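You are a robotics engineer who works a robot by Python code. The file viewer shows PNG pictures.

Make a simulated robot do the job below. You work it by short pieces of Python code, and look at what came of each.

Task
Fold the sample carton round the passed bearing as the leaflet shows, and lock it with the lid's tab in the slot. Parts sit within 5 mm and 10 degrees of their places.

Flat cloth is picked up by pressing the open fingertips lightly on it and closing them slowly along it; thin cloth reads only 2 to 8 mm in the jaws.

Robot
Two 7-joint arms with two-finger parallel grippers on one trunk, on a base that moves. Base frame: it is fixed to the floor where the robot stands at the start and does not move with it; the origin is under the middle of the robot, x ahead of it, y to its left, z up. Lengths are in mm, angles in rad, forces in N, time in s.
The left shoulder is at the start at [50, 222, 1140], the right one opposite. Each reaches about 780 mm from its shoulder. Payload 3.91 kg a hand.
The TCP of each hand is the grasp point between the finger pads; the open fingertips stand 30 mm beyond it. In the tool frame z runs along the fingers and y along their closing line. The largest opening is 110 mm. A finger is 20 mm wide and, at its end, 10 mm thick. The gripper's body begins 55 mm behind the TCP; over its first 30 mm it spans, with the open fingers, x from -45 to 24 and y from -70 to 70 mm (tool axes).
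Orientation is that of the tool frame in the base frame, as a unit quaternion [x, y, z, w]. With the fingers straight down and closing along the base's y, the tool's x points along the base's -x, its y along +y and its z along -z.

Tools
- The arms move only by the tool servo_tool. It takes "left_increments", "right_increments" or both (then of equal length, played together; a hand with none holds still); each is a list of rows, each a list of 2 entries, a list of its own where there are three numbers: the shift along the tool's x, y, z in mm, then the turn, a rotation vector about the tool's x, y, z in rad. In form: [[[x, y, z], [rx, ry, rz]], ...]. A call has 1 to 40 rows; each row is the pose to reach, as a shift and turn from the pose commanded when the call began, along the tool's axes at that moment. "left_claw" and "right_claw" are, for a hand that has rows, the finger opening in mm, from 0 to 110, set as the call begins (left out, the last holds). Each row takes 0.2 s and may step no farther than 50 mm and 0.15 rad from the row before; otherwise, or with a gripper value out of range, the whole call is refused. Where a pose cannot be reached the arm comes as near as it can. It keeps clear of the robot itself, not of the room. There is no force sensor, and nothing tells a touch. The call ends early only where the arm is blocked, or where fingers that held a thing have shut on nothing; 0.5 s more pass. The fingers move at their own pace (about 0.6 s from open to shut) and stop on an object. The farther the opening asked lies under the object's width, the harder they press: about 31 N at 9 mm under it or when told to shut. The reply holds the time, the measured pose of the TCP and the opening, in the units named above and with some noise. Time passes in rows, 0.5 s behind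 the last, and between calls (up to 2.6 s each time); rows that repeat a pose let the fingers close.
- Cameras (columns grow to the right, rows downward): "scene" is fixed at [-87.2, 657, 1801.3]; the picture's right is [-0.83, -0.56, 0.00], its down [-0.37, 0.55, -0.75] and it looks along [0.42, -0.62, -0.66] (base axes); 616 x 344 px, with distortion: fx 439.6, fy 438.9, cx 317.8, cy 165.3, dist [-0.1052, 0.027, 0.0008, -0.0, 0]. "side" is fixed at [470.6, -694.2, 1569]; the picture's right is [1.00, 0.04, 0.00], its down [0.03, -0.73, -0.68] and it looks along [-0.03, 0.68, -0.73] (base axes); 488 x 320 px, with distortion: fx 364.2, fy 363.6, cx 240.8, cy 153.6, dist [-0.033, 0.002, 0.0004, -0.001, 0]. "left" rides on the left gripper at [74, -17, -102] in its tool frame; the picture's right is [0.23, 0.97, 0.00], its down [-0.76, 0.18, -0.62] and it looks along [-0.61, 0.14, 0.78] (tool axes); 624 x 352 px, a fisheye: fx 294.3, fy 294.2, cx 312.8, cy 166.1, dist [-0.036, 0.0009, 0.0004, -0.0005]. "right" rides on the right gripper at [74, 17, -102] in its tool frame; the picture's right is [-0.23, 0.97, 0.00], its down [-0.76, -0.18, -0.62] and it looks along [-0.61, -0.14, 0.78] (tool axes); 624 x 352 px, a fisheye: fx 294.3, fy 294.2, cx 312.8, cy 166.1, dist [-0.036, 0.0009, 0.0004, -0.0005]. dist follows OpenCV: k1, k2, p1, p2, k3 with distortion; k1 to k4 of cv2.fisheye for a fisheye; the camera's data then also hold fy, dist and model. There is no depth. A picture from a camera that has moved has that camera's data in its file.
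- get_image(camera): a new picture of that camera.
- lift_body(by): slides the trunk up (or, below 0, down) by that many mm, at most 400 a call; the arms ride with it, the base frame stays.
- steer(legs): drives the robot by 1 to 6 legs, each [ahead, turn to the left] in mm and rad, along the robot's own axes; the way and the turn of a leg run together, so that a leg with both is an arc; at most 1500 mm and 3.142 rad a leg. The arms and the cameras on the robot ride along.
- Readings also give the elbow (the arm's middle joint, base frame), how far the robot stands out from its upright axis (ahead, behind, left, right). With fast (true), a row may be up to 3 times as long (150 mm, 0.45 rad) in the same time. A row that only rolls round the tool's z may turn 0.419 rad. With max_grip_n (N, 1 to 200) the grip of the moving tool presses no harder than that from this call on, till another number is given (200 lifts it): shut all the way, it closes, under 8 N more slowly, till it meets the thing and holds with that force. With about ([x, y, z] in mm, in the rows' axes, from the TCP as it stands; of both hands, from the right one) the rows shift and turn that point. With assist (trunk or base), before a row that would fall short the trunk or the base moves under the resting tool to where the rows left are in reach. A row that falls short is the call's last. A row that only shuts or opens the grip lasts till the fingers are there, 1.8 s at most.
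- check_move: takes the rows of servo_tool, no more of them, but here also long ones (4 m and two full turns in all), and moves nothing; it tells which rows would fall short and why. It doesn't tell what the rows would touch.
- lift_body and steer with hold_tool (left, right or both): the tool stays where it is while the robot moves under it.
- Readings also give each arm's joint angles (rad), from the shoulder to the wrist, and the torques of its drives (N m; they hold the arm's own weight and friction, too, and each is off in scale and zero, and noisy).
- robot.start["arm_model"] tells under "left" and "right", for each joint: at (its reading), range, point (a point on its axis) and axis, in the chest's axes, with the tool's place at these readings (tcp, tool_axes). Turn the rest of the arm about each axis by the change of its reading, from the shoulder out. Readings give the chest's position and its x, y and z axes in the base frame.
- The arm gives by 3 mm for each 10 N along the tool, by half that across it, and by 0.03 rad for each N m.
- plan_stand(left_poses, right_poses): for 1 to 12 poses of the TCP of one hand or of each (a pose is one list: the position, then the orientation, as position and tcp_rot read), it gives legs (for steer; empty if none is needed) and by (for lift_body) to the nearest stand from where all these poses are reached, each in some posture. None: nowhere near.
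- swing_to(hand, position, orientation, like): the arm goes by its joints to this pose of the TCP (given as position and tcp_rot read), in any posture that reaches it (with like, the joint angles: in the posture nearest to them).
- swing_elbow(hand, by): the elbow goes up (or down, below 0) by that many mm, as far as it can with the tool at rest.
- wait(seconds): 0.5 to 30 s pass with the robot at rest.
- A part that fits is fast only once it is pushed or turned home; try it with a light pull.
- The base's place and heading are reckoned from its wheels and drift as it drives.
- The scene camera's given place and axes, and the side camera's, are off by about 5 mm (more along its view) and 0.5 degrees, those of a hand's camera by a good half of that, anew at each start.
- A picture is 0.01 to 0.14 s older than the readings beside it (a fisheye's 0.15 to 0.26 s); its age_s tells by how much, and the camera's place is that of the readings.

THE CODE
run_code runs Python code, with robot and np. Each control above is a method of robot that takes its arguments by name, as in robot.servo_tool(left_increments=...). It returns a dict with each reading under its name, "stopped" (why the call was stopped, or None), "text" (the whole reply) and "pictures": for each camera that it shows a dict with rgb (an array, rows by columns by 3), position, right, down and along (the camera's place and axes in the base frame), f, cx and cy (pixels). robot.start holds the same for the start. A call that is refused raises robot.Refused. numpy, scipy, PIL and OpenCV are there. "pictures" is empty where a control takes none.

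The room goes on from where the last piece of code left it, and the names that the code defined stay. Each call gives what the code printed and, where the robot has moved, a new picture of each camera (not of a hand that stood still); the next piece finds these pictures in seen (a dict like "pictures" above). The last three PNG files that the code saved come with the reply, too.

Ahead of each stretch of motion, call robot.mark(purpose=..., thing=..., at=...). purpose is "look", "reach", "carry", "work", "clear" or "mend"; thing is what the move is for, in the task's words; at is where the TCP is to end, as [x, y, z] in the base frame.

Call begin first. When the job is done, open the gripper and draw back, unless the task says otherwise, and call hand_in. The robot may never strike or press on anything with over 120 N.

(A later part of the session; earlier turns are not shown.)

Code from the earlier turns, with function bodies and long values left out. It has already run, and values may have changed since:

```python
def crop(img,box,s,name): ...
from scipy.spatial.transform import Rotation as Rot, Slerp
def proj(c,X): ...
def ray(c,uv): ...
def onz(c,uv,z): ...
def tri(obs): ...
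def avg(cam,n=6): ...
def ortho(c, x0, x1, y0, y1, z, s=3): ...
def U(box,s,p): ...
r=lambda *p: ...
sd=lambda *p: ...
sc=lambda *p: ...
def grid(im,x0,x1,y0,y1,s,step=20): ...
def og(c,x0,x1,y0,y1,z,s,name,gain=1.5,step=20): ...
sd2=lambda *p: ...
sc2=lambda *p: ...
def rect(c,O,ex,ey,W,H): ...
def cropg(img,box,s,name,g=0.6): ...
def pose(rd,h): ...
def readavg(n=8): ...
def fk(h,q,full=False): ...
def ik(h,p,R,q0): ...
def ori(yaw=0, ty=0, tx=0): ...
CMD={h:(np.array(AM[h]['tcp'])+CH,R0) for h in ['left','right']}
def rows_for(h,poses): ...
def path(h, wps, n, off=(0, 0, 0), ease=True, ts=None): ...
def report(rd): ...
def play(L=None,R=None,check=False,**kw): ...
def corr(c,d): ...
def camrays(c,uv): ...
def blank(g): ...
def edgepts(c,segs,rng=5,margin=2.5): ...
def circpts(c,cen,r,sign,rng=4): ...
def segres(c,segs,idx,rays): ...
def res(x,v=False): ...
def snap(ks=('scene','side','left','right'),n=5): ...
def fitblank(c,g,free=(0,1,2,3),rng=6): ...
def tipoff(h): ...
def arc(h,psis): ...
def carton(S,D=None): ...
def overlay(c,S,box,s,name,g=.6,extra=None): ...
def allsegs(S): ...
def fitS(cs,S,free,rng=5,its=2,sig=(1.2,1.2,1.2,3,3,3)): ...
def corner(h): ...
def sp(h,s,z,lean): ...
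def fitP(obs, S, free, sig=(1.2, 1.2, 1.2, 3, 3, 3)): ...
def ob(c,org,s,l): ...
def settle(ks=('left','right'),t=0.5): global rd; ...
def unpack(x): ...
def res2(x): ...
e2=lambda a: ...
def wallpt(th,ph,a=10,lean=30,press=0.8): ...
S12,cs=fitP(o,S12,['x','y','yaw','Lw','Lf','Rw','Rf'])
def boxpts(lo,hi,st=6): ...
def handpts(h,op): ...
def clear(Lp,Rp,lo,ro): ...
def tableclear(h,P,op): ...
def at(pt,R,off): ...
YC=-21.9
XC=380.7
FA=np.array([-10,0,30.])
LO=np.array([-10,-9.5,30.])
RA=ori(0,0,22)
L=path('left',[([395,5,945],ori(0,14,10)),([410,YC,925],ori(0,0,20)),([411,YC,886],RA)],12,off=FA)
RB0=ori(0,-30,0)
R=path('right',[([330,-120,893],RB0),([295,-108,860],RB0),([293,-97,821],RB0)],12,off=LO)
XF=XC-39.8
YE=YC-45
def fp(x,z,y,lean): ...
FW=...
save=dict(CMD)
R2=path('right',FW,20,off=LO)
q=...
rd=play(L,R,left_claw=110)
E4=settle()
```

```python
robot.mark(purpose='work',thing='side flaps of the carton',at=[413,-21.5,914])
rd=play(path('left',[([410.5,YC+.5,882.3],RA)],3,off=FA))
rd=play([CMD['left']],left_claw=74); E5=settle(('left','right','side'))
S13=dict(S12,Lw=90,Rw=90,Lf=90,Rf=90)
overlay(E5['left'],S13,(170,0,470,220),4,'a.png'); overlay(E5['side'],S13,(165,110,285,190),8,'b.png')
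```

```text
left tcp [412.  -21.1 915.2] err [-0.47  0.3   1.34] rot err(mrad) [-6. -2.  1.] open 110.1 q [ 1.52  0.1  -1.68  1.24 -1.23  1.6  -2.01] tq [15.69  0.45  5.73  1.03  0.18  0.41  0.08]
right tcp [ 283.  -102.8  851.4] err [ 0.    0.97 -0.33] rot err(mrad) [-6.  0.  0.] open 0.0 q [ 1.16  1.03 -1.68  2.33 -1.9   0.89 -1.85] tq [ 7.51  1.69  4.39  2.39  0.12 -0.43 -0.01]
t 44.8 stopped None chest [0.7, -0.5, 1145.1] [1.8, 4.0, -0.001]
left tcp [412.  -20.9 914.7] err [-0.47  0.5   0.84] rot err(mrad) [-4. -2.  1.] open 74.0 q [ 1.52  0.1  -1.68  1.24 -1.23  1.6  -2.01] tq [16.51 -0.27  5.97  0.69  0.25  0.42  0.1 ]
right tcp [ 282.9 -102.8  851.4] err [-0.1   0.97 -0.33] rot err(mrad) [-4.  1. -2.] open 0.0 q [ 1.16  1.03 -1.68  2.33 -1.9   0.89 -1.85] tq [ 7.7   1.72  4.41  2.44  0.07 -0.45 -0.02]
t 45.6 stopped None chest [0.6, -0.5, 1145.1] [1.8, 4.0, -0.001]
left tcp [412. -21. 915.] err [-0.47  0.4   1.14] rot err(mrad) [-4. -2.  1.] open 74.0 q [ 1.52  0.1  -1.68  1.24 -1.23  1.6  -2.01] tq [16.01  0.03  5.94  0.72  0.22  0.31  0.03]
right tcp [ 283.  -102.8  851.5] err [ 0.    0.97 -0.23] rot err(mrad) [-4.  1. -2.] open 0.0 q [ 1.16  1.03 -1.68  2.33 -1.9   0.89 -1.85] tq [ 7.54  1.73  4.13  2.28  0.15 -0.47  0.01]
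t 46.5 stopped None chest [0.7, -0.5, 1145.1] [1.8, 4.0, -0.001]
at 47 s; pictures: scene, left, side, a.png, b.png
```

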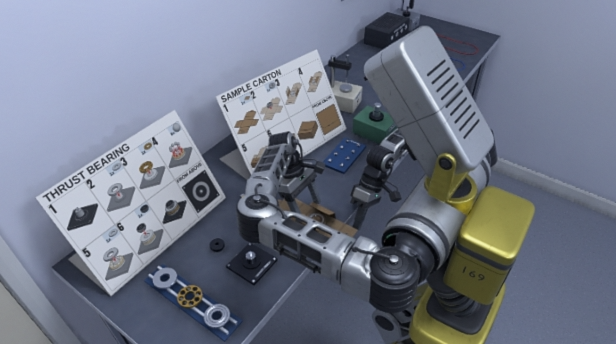

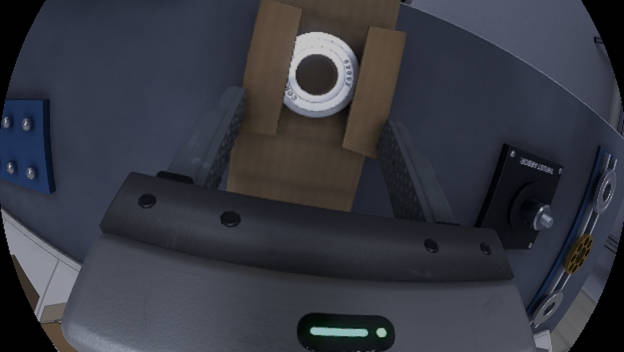

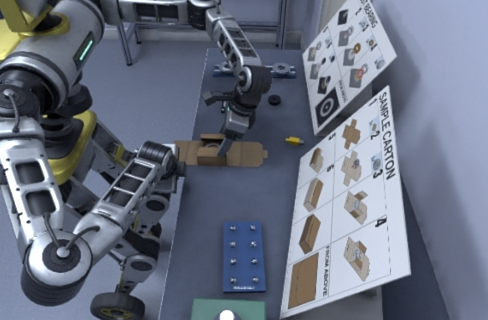

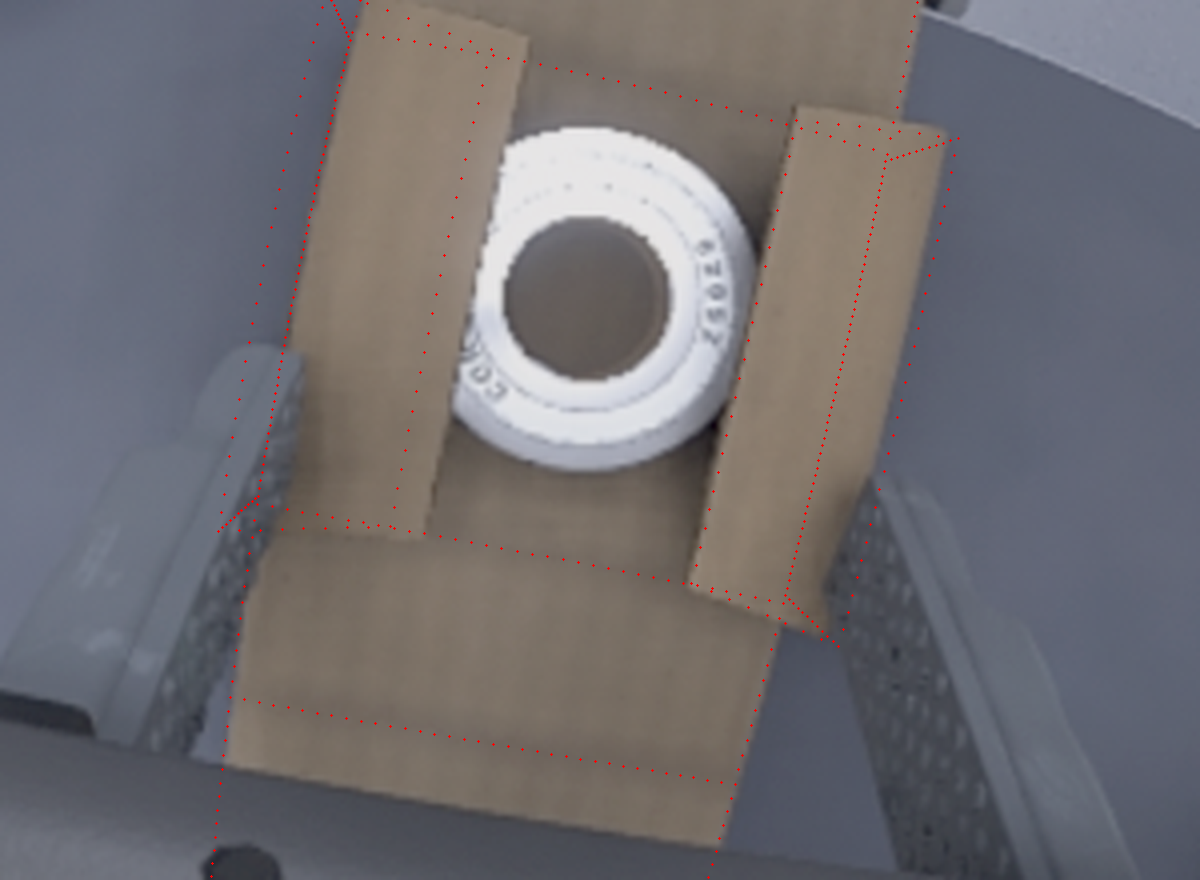

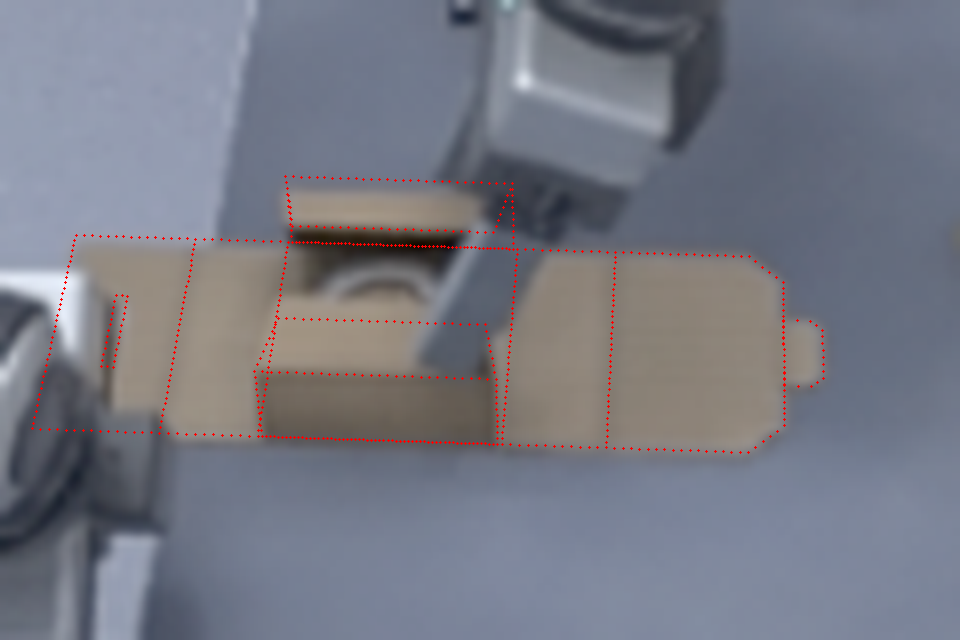

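```python
o=[ob(E5['left'],(170,0),4,[('Lw',1,946,131),('Lf',1,796,105),('Lf',2,688,584),('Lw',2,828,638),('Rf',1,527,37),('Rf',2,426,539)])]
S13,cs=fitP(o,S13,['Lw','Lf','Rw','Rf'],sig=(.3,.3,.3,1,1,1))
print(onz(E5['left'],U((170,0),4,(587,299)),866), onz(E4['left'],U((130,0),3,(561,218)),866))
```

```text
{'Lw': 93.7, 'Lf': 74.6, 'Rw': 101.7, 'Rf': 57.2}
res [ 0.  -0.3 -0.   0.7  0.1  0.1 -0.3  0.3  0.6  0.2 -0.7 -0. ]
[[-0.09  0.55  0.12 -0.84 -0.25  0.25]]
[378.08 -22.   866.  ] [379.51 -23.7  866.  ]
at 47 s; pictures: none, as the robot has not moved
```

```python
rd=play(path('left',[([410.5,YC-.3,888.3],RA)],3,off=FA))
rd=play(path('left',[([410.5,YC-.3,882],RA)],4,off=FA),left_claw=63); E6=settle(('left','right','side'))
S13=dict(S12,Lw=90,Rw=90,Lf=90,Rf=90)
overlay(E6['left'],S13,(170,0,470,220),4,'a.png')
```

```text
left tcp [412.9 -22.2 920.1] err [0.43 0.   0.24] rot err(mrad) [-4. -2.  1.] open 74.0 q [ 1.53  0.09 -1.67  1.24 -1.23  1.61 -2.01] tq [16.55 -0.42  6.23  0.43  0.32  0.39  0.05]
right tcp [ 283.  -102.7  851.5] err [ 0.    1.07 -0.23] rot err(mrad) [-4.  1. -2.] open 0.0 q [ 1.16  1.03 -1.68  2.33 -1.9   0.89 -1.85] tq [ 7.7   1.91  4.39  2.57  0.12 -0.46  0.03]
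t 47.4 stopped None chest [0.7, -0.5, 1145.1] [1.8, 4.0, -0.001]
left tcp [413.2 -22.7 914.7] err [ 0.73 -0.5   1.14] rot err(mrad) [-4. -2.  1.] open 63.1 q [ 1.52  0.09 -1.68  1.23 -1.23  1.61 -2.01] tq [15.37 -0.3   5.56  0.57  0.09  0.24  0.03]
right tcp [ 282.9 -102.8  851.5] err [-0.1   0.97 -0.23] rot err(mrad) [-4. -2.  1.] open 0.0 q [ 1.16  1.03 -1.68  2.33 -1.9   0.89 -1.85] tq [ 7.6   1.49  4.4   2.02  0.12 -0.46 -0.03]
t 48.6 stopped None chest [0.6, -0.5, 1145.1] [1.8, 4.0, -0.001]
left tcp [413.2 -22.7 914.6] err [ 0.73 -0.5   1.04] rot err(mrad) [-4. -2.  1.] open 63.1 q [ 1.52  0.09 -1.68  1.23 -1.23  1.61 -2.01] tq [15.78  0.26  5.68  0.79  0.18  0.32  0.04]
right tcp [ 282.9 -102.8  851.5] err [-0.1   0.97 -0.23] rot err(mrad) [-4.  0.  0.] open 0.0 q [ 1.16  1.03 -1.68  2.33 -1.9   0.89 -1.85] tq [ 7.44  1.69  4.29  2.17  0.11 -0.47  0.01]
t 49.2 stopped None chest [0.6, -0.5, 1145.1] [1.8, 4.0, -0.001]
at 49 s; pictures: scene, left, side, a.png
```

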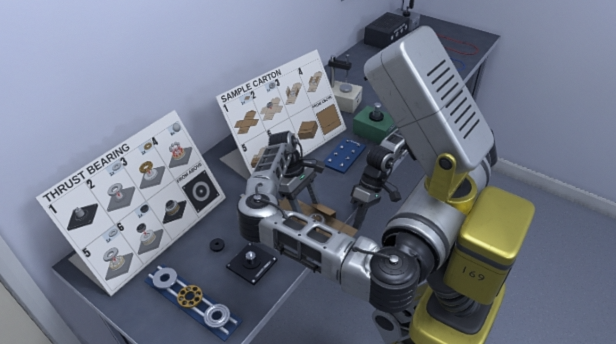

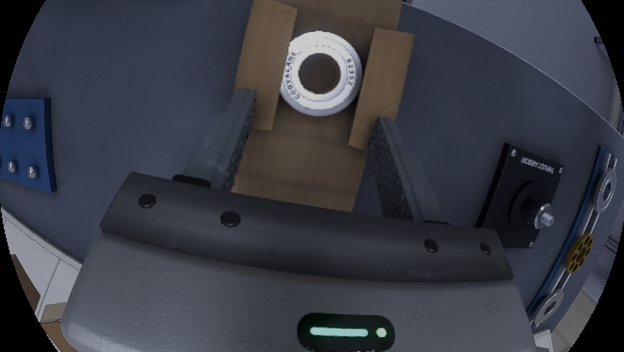

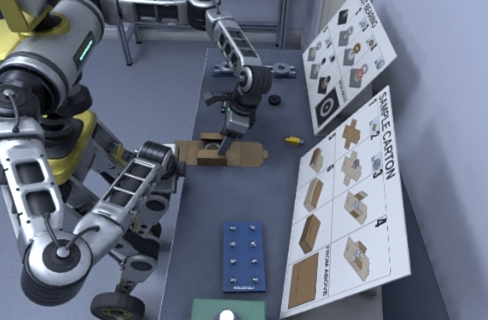

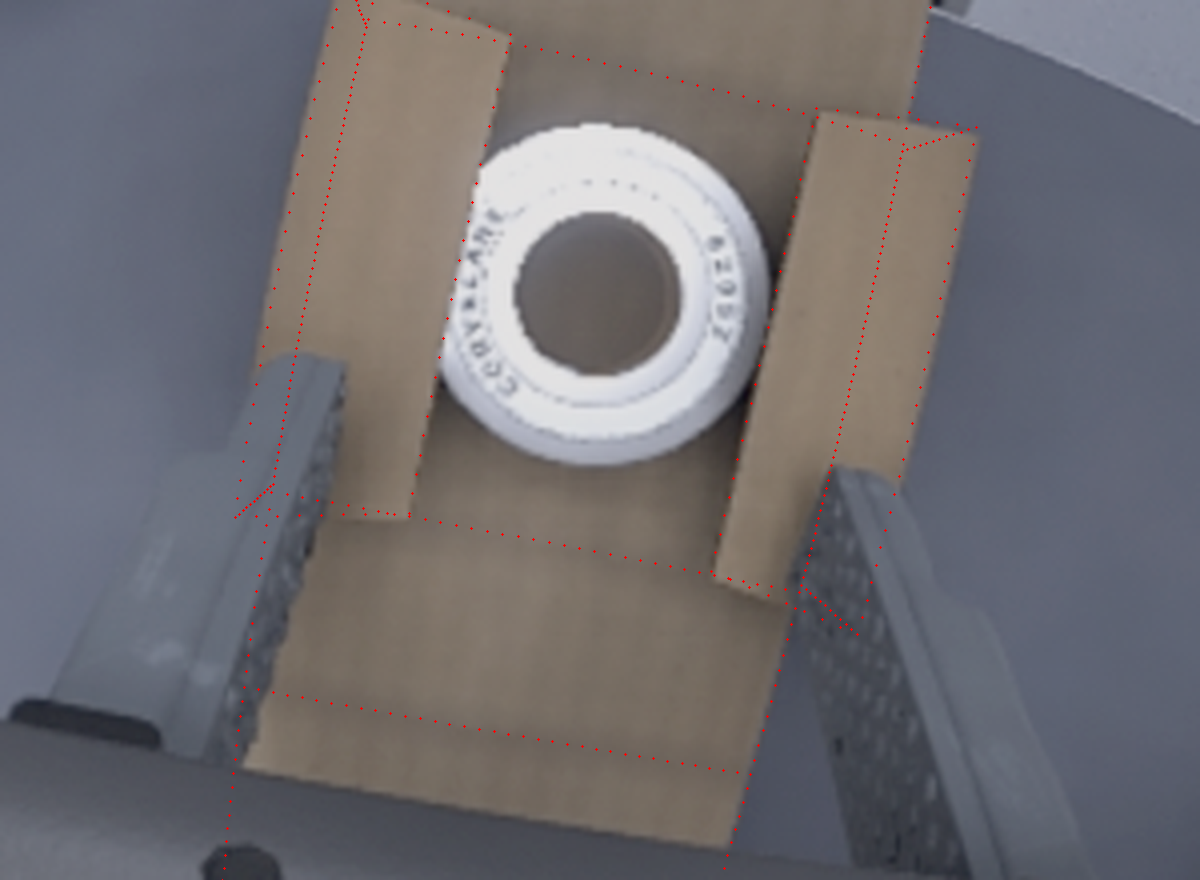

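```python
R2=path('right',FW[:6],13,off=LO)
robot.mark(purpose='work',thing='front wall and slot flap of the carton',at=R2[-1][0].round().tolist())
rd=play(None,R2); E7=settle(('left','right','side'))
S14=dict(S13,Fw=72,Ff=22)
overlay(E7['right'],S14,(260,0,560,220),4,'a.png'); overlay(E7['side'],S14,(165,110,285,190),8,'b.png'); overlay(E7['left'],S14,(170,0,470,220),4,'c.png')
```

```text
left tcp [412.9 -22.7 914.7] err [ 0.43 -0.5   1.14] rot err(mrad) [-4. -2.  1.] open 63.1 q [ 1.52  0.09 -1.68  1.23 -1.23  1.61 -2.01] tq [15.63  0.14  5.79  0.49  0.07  0.27  0.05]
right tcp [322.7 -68.2 920.8] err [ 0.3  -0.8   0.87] rot err(mrad) [-1.  1.  3.] open 0.0 q [ 1.2   1.02 -1.51  2.25 -1.54  0.77 -2.07] tq [ 8.97  1.03  5.29  1.77  0.06 -0.77  0.03]
t 52.2 stopped None chest [0.5, -0.5, 1145.1] [1.8, 4.0, -0.001]
left tcp [413.  -22.7 914.7] err [ 0.53 -0.5   1.14] rot err(mrad) [-4. -2.  1.] open 63.1 q [ 1.52  0.09 -1.68  1.23 -1.23  1.61 -2.01] tq [15.91  0.17  5.72  0.49  0.05  0.25  0.04]
right tcp [322.6 -68.1 920.9] err [ 0.2  -0.7   0.97] rot err(mrad) [-1. -2.  4.] open 0.0 q [ 1.2   1.02 -1.51  2.25 -1.54  0.77 -2.07] tq [ 8.59  1.85  5.3   1.46  0.13 -0.72  0.03]
t 52.7 stopped None chest [0.5, -0.5, 1145.1] [1.8, 4.0, -0.001]
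at 53 s; pictures: scene, right, side, a.png, b.png, c.png
```

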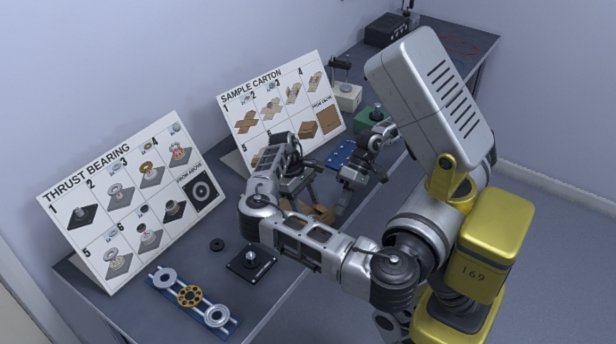

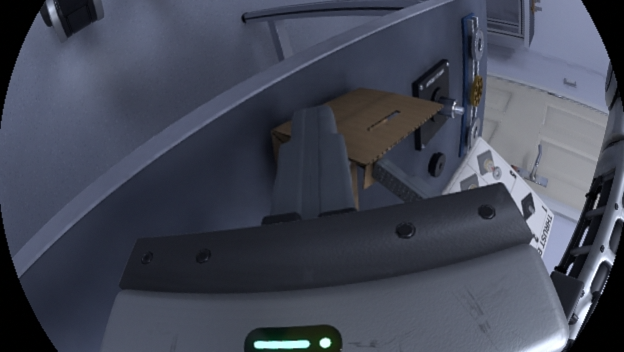

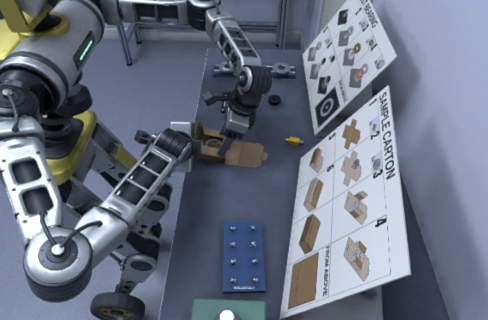

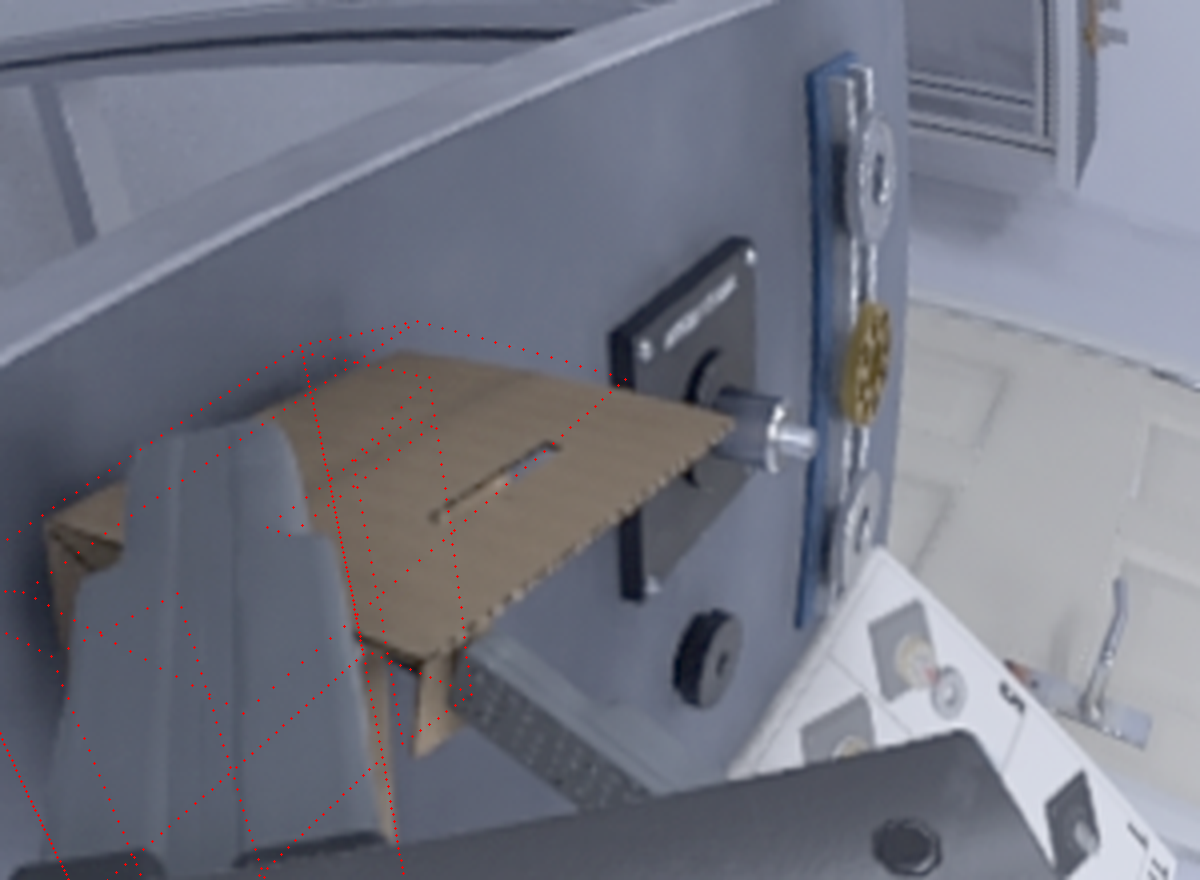

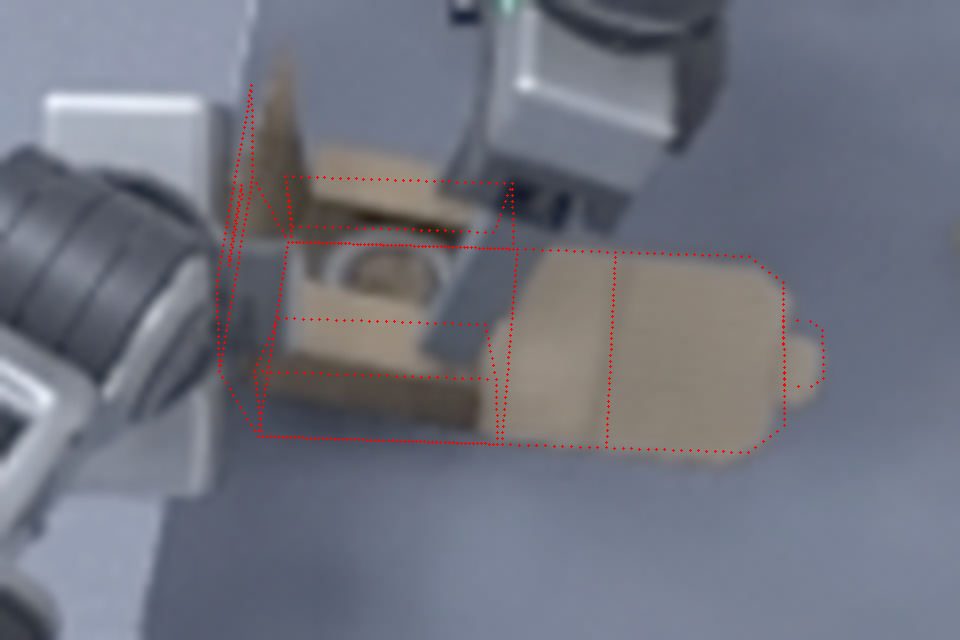

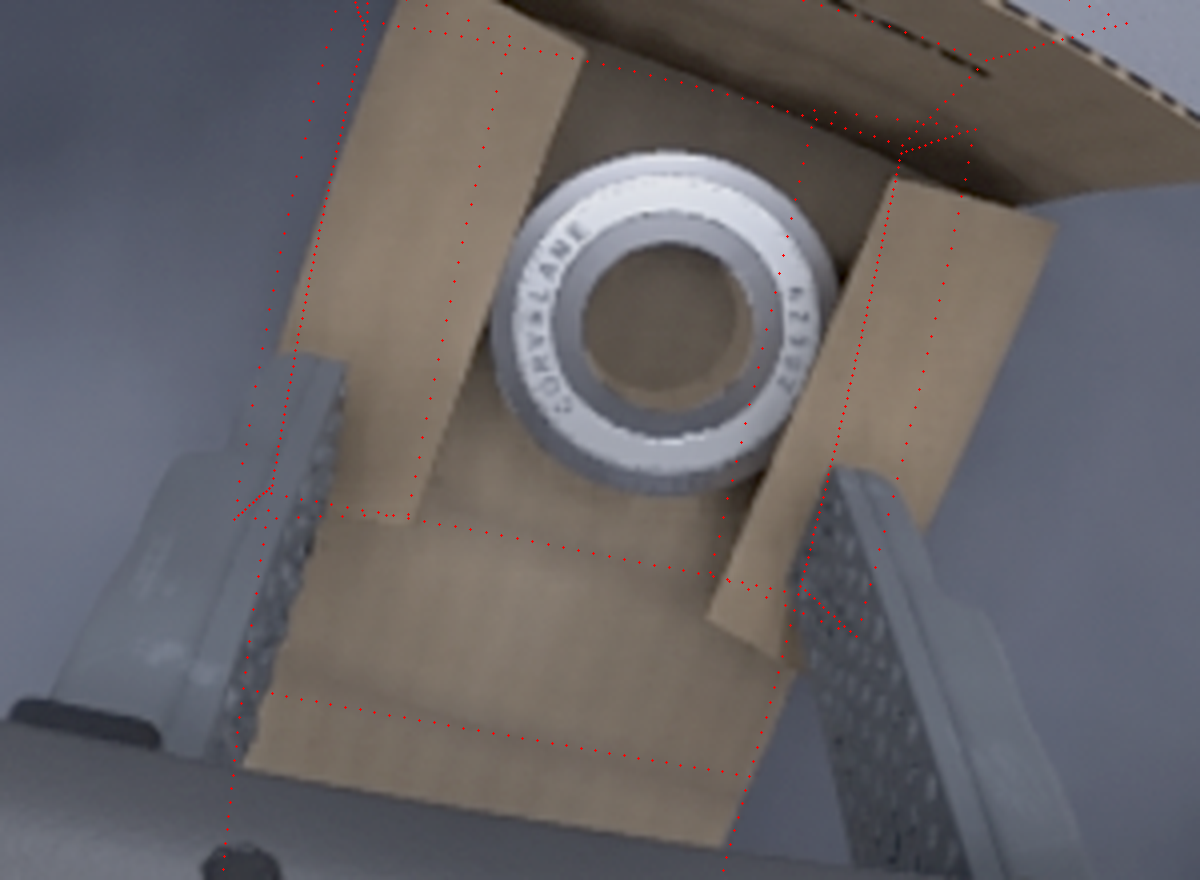

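```python
o=[ob(E7['left'],(170,0),4,[('Lw',1,1058,224),('Lf',1,893,176),('Lf',2,708,618),('Rf',1,585,50),('Rf',2,412,524)]),
   ob(E7['right'],(260,0),4,[('Ff',2,735,418),('Ff',1,424,661),('Fw',0,45,520),('Fw',3,402,350),('Fw',2,528,370),('Ff1',2,560,446),('Ff1',0,428,517),('Lf',2,417,757)]),
   ob(E7['side'],(165,110),8,[('Lw',1,318,145),('Rw',3,480,428),('Bl',1,738,464),('Bl',4,762,265),('Ff',2,288,38)])]
S14,cs=fitP(o,dict(S14,yaw=-8,pitch=5),['x','y','z','yaw','roll','pitch','Lw','Lf','Rw','Rf','Fw','Ff','Bw'],sig=(.8,.8,.8,2,2,2))
print(carton(S14)['base'])
overlay(cs[1],S14,(260,0,560,220),4,'a.png'); overlay(cs[2],S14,(165,110,285,190),8,'b.png'); overlay(cs[0],S14,(170,0,500,220),4,'c.png')
def toC(S,X): return Rot.from_euler('xyz',[S['roll'],S['pitch'],S['yaw']],degrees=True).inv().apply(np.array(X)-[S['x'],S['y'],S['z']])
def fromC(S,X): return Rot.from_euler('xyz',[S['roll'],S['pitch'],S['yaw']],degrees=True).apply(np.array(X,float))+[S['x'],S['y'],S['z']]
def bearing(c,uv,S):
    o=toC(S,c['position']); d=toC(S,c['position']+ray(c,uv))-o; return o+d*(15-o[2])/d[2]
print('bearing',bearing(cs[0],U((170,0),4,(668,326)),S14))
p,R=pose(rd,'right'); print('LO,U,ledge',toC(S14,p+R.apply([LO,[-10,9.5,30],[-10,14,0],[-10,14,-20]])))
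print(toC(S14,carton(S14)['Ff']))
```

```text
{'x': 381.6, 'y': -10.5, 'z': 856.4, 'yaw': -7.6, 'roll': -0.1, 'pitch': 6.4, 'Lw': 98.3, 'Lf': 84.6, 'Rw': 79.6, 'Rf': 99.2, 'Fw': 80.1, 'Ff': 3.8, 'Bw': 8.1}
res [-0.5 -1.   0.2  0.3  0.3  0.5  0.1 -0.1 -0.  -0.1 -0.1  0.2  0.2 -0.4  0.3  0.3 -0.7  0.2  1.1 -0.2  0.7  0.2 -1.9  0.1 -0.4 -0.2 -0.1 -0.4  0.1  0.6 -1.3
 -0.3  0.4  0.3  0.7 -0.6]
[[ 0.32 -0.38 -0.3   0.23  0.46 -0.69]
 [-0.47  0.49  0.36 -0.81 -0.69  0.22]
 [ 0.04 -0.29 -0.    1.93  0.33  0.74]]
[[336.4  -49.93 860.94]
 [414.81 -60.46 852.07]
 [426.78  28.84 851.95]
 [348.38  39.37 860.82]]
bearing [-1.95 -1.66 15.  ]
LO,U,ledge [[-46.64 -49.25  31.45]
 [-49.98 -35.94  44.59]
 [-50.3  -53.81  69.11]
 [-49.98 -67.82  83.38]]
[[-45.34 -45.05  31.72]
 [-49.75 -45.05  73.29]
 [-49.75  45.05  73.29]
 [-45.34  45.05  31.72]]
at 53 s; pictures: a.png, b.png, c.png
```

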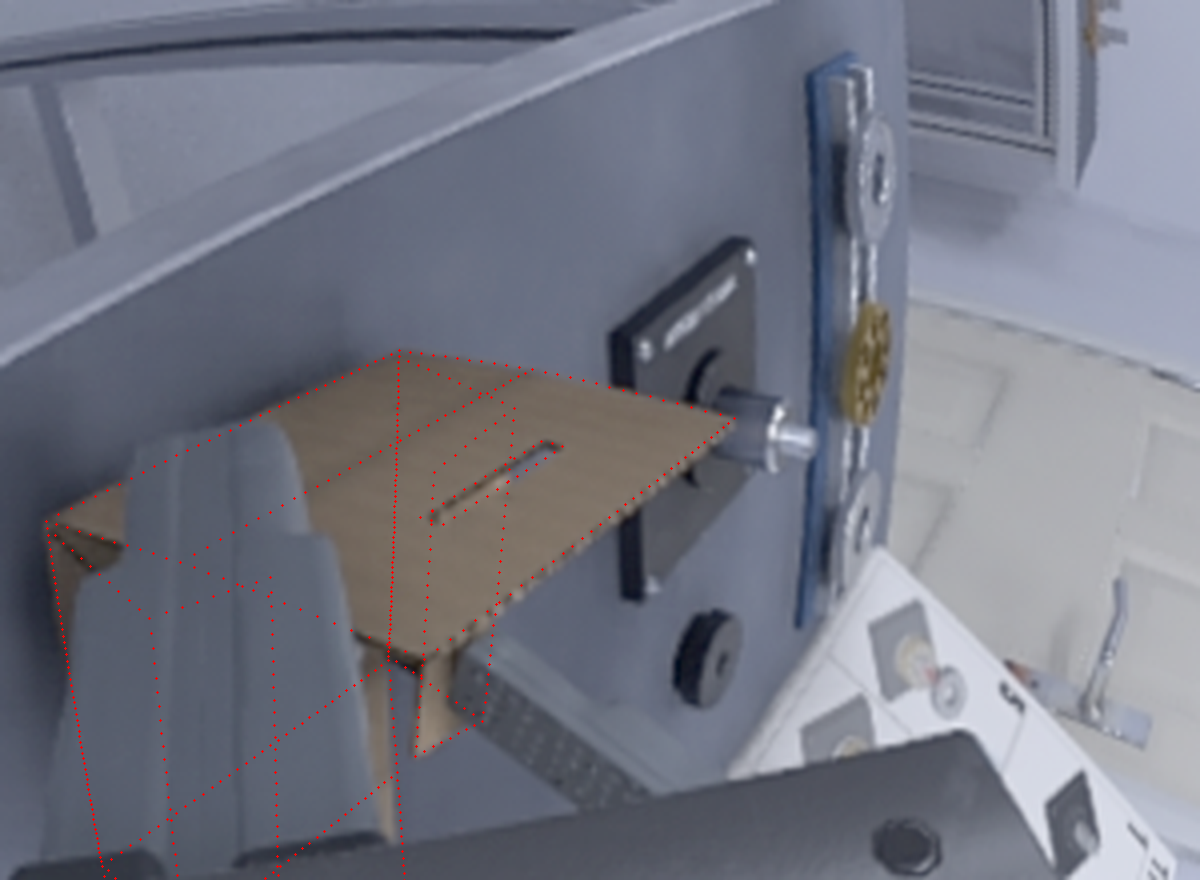

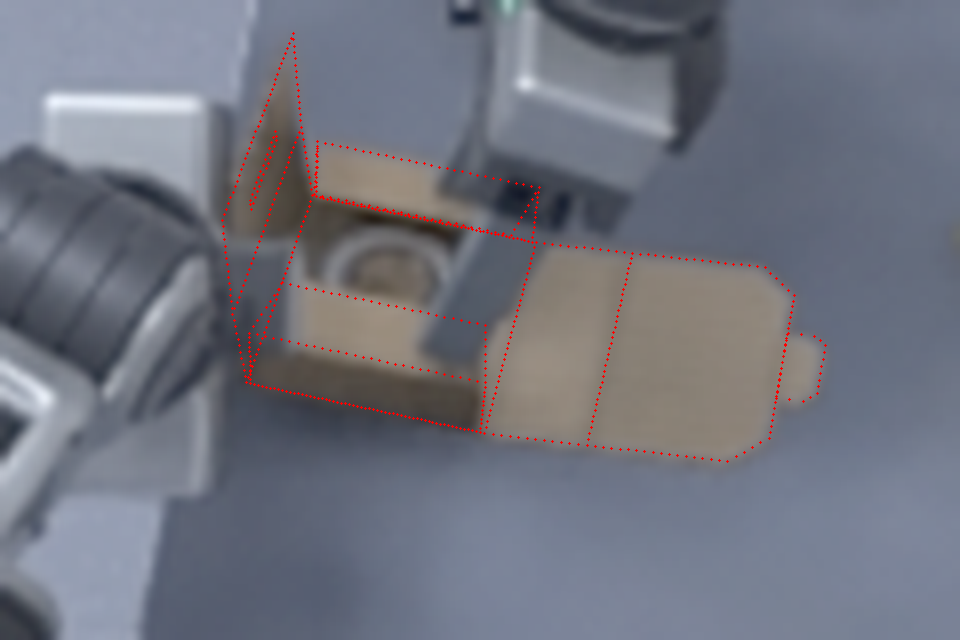

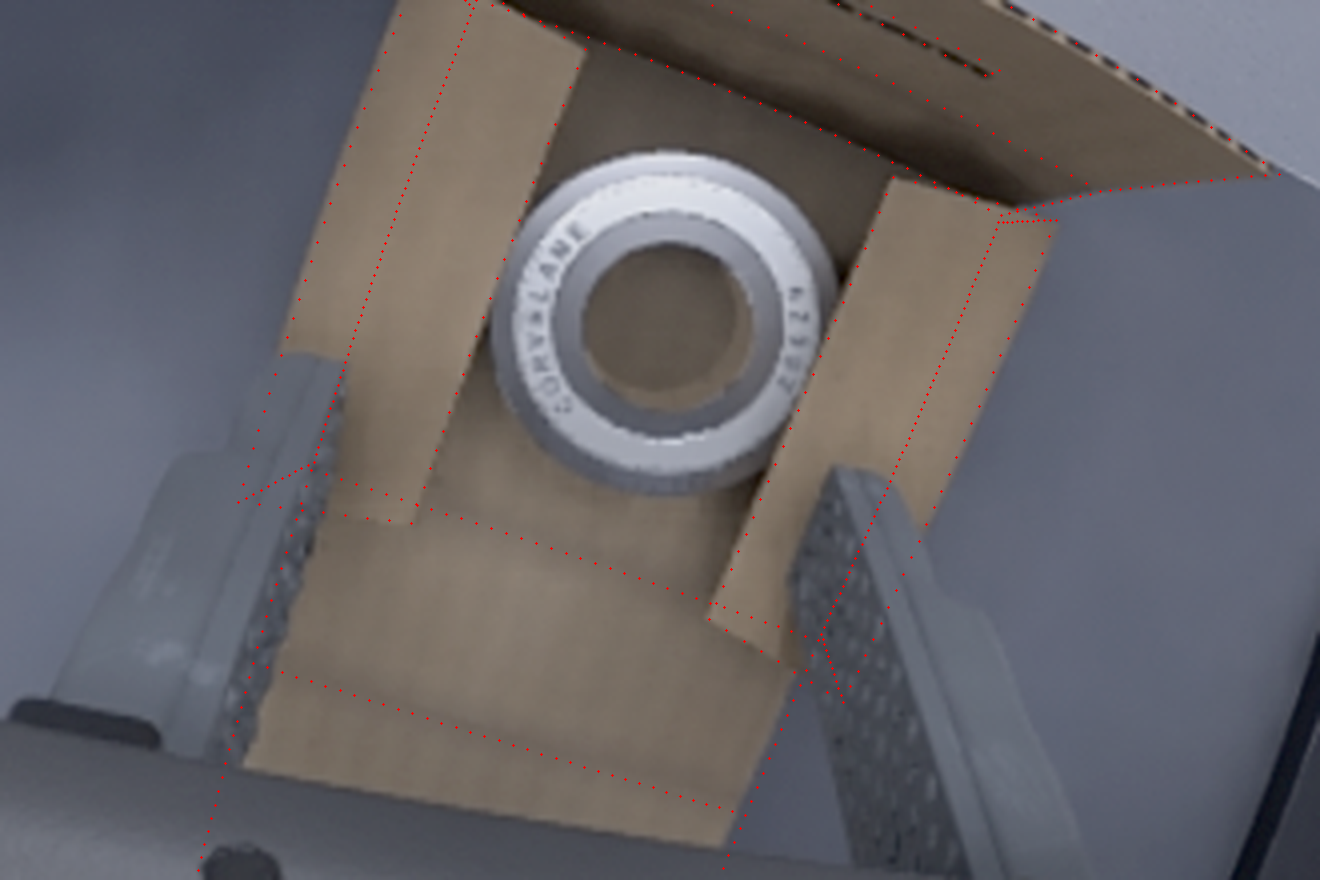

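```python
R2=path('right',[fp(-12,31,-3,45),fp(-26,23,-3,45),fp(-43,15,-3,45),fp(-55,18,5,45),fp(-55,22,15,45)],12,off=LO)
play(None,R2,check=True)
robot.mark(purpose='mend',thing='front wall and slot flap of the carton',at=R2[-1][0].round().tolist())
if 'every row' in robot.check_move(right_increments=rows_for('right',R2))['text']:
    rd=play(None,R2); E8=settle(('left','right','side'))
    S15=dict(S13,Fw=42,Ff=2)
    overlay(E8['right'],S15,(260,0,560,220),4,'a.png'); overlay(E8['side'],S15,(165,110,285,190),8,'b.png'); overlay(E8['left'],S15,(170,0,470,220),4,'c.png')
```

```text
every row is in reach
left tcp [413.2 -22.7 914.7] err [ 0.73 -0.5   1.14] rot err(mrad) [-4. -2.  1.] open 63.1 q [ 1.52  0.09 -1.68  1.23 -1.23  1.61 -2.01] tq [15.79 -0.05  5.74  0.79  0.14  0.29  0.04]
right tcp [275.9 -66.1 899.7] err [ 0.    0.3  -0.23] rot err(mrad) [-1. -2.  4.] open 0.0 q [ 1.13  1.07 -1.58  2.39 -1.75  0.7  -1.94] tq [ 7.64  1.18  4.36  1.98  0.14 -0.68  0.03]
t 55.4 stopped None chest [0.6, -0.5, 1145.3] [1.8, 4.0, -0.001]
left tcp [413.1 -22.7 914.6] err [ 0.63 -0.5   1.04] rot err(mrad) [-4. -2.  1.] open 63.1 q [ 1.52  0.09 -1.68  1.23 -1.23  1.61 -2.01] tq [15.84  0.06  5.79  0.68  0.15  0.31  0.05]
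right tcp [274.9 -66.9 899.7] err [-1.   -0.5  -0.23] rot err(mrad) [-1. -2.  4.] open 0.0 q [ 1.13  1.07 -1.58  2.39 -1.76  0.7  -1.93] tq [ 6.57  1.16  4.4   2.42  0.21 -0.68  0.04]
t 55.9 stopped None chest [0.6, -0.5, 1145.3] [1.8, 4.0, -0.001]
at 56 s; pictures: scene, right, side, a.png, b.png, c.png
```

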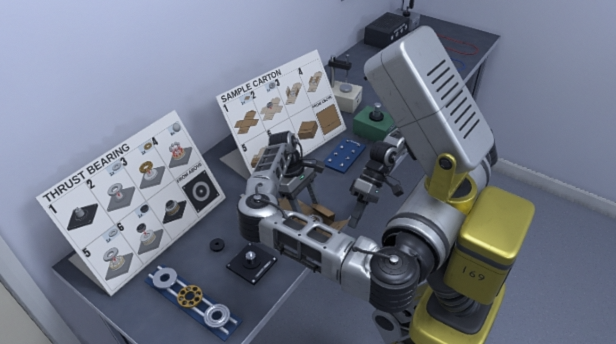

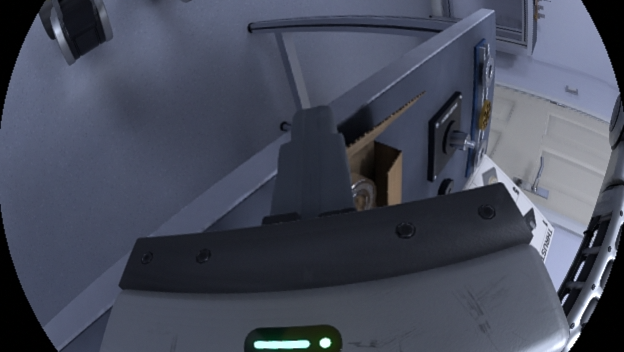

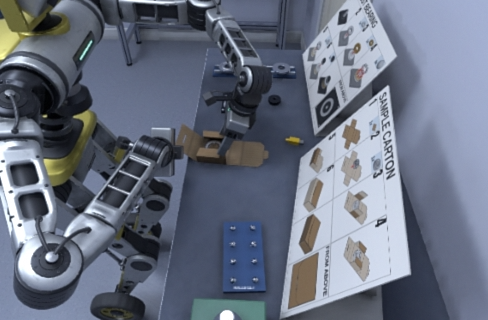

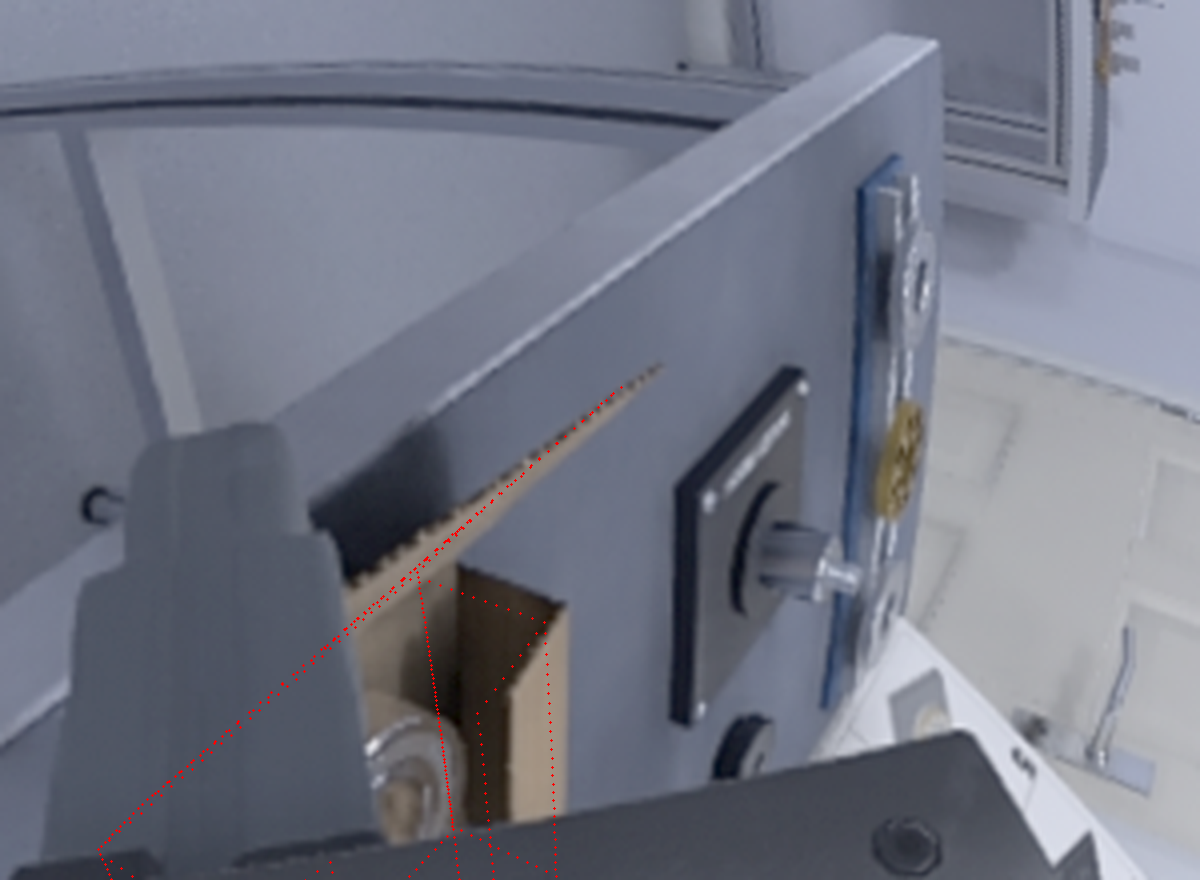

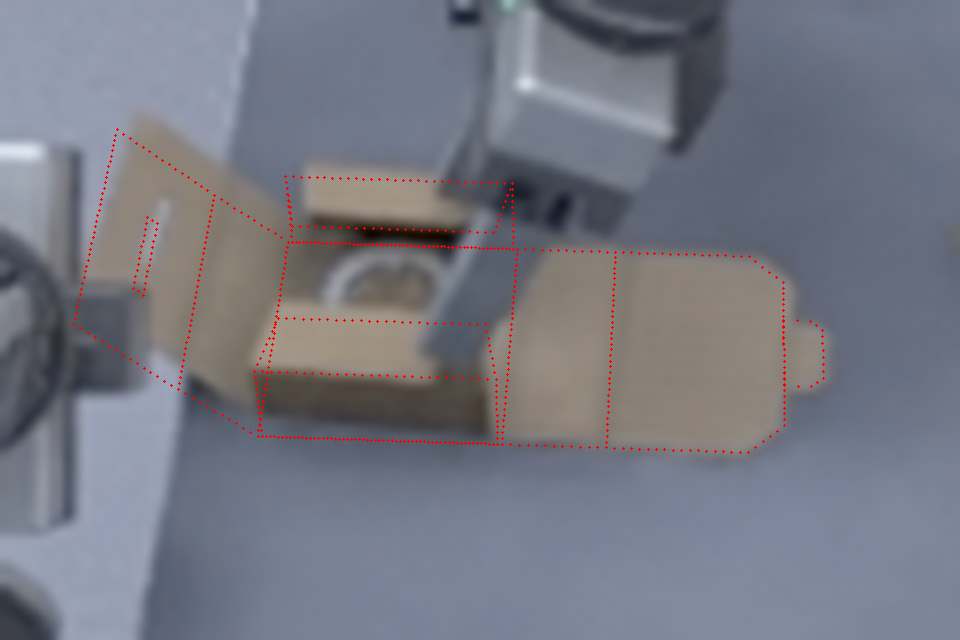

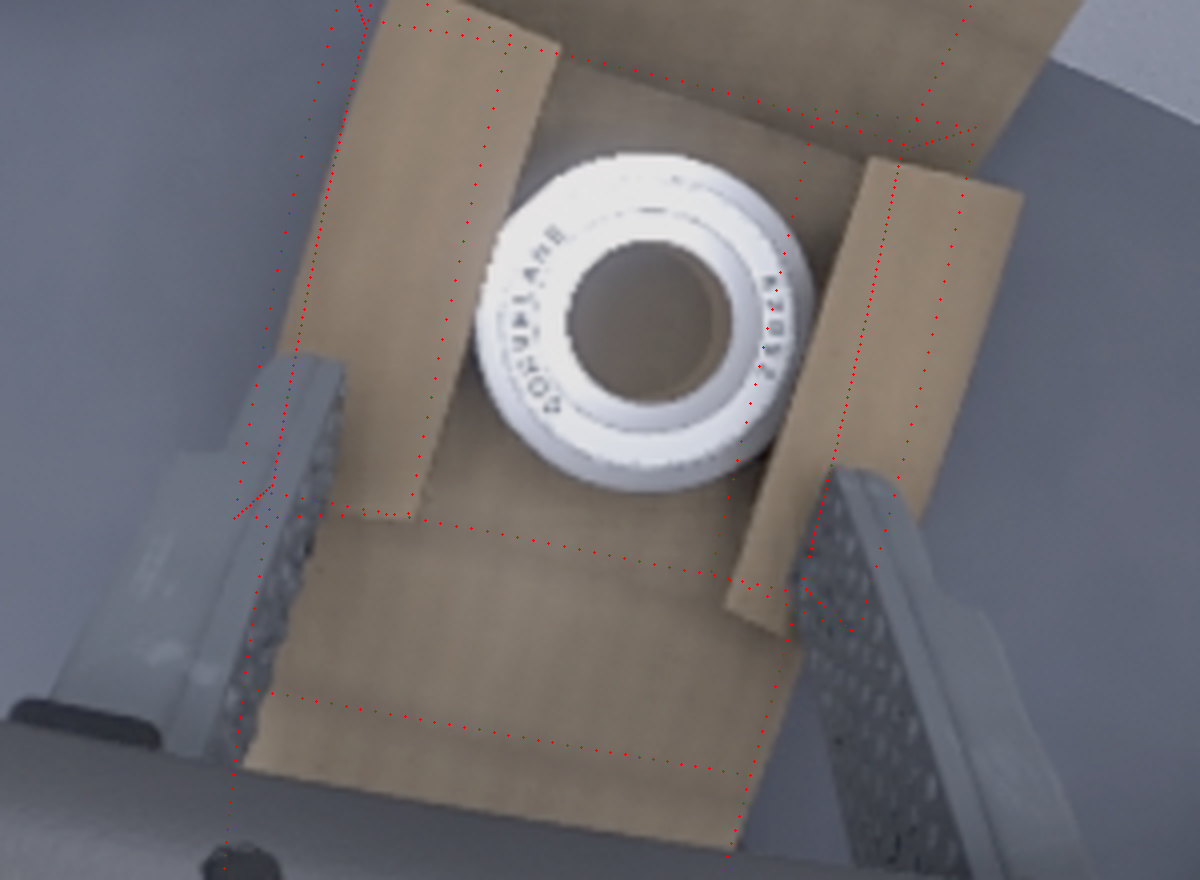

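```python
o=[ob(E8['left'],(170,0),4,[('Lw',1,1024,195),('Lf',1,869,156),('Lf',2,724,605),('Rf',1,562,45),('Rf',2,415,520)]),
   ob(E8['right'],(260,0),4,[('Ff',2,665,365),('Lw',0,457,565),('Lw',1,566,604),('Lf',1,510,687)]),
   ob(E8['side'],(165,110),8,[('Lw',1,303,162),('Rw',3,490,428),('Bl',1,748,455),('Bl',4,764,256),('Ff',2,140,112),('Fw',0,257,408)])]
S15,cs=fitP(o,dict(S15,yaw=-5),['x','y','yaw','Lw','Lf','Rw','Rf','Fw'],sig=(.8,.8,.8,2,2,2))
S15,cs2=fitS([E8['left'],E8['right'],E8['side']],S15,['x','y','yaw','Lw','Rw','Fw'],rng=3,sig=(.8,.8,.8,2,2,2))
print('bearing',bearing(cs2[0],U((170,0),4,(650,323)),S15))
p,R=pose(rd,'right'); print('LO,U,ledge',toC(S15,p+R.apply([LO,[-10,9.5,30],[-10,14,0],[-10,14,-20]])))
print(toC(S15,carton(S15)['Ff']))
p,R=pose(rd,'left'); print('A',toC(S15,p+R.apply([[-10,31.5,30],[-10,-31.5,30],[10,31.5,30],[10,-31.5,30]])))
overlay(cs2[0],S15,(170,0,470,220),4,'c.png')
```

```text
{'x': 382.5, 'y': -12.2, 'yaw': -4.9, 'Lw': 95.2, 'Lf': 83.9, 'Rw': 81.0, 'Rf': 91.3, 'Fw': 41.3}
res [-0.2 -1.1  0.3  0.3  0.2  0.   0.   0.1 -0.1  0.1 -0.1 -0.1 -0.3 -1.   1.2  1.3 -0.4  0.4  0.3 -0.3  0.3  0.4 -0.9  0.1  0.1  0.7  0.2 -1.7 -0.   0. ]
[[ 0.8  -0.47 -0.4   0.57  0.97 -0.54]
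 [ 0.09  1.38 -0.23 -1.35  0.29  0.54]
 [ 0.01 -0.09 -0.    0.63  0.11  1.11]]
{'x': 387.6, 'y': -10.7, 'yaw': -3.6, 'Lw': 95.4, 'Rw': 76.7, 'Fw': 39.2} [153, 129, 104] med px 0.11
[[ -0.2   -7.94  -5.09 -74.44  -0.24   1.06]
 [-16.12  -0.14   0.07   0.09  65.44  40.37]
 [  0.2   -0.23  -0.01   2.73   5.21  -1.53]]
bearing [-1.38 -2.78 15.  ]
LO,U,ledge [[ -99.91  -48.01   20.96]
 [-100.82  -34.59   34.38]
 [ -99.67  -52.55   58.8 ]
 [ -98.76  -66.65   72.96]]
[[-64.77 -45.05  20.33]
 [-96.24 -45.05  47.84]
 [-96.24  45.05  47.84]
 [-64.77  45.05  20.33]]
A [[ 22.32  20.8   32.11]
 [ 26.29 -42.08  32.36]
 [  3.8   19.66  39.57]
 [  7.77 -43.21  39.82]]
at 56 s; pictures: c.png
```

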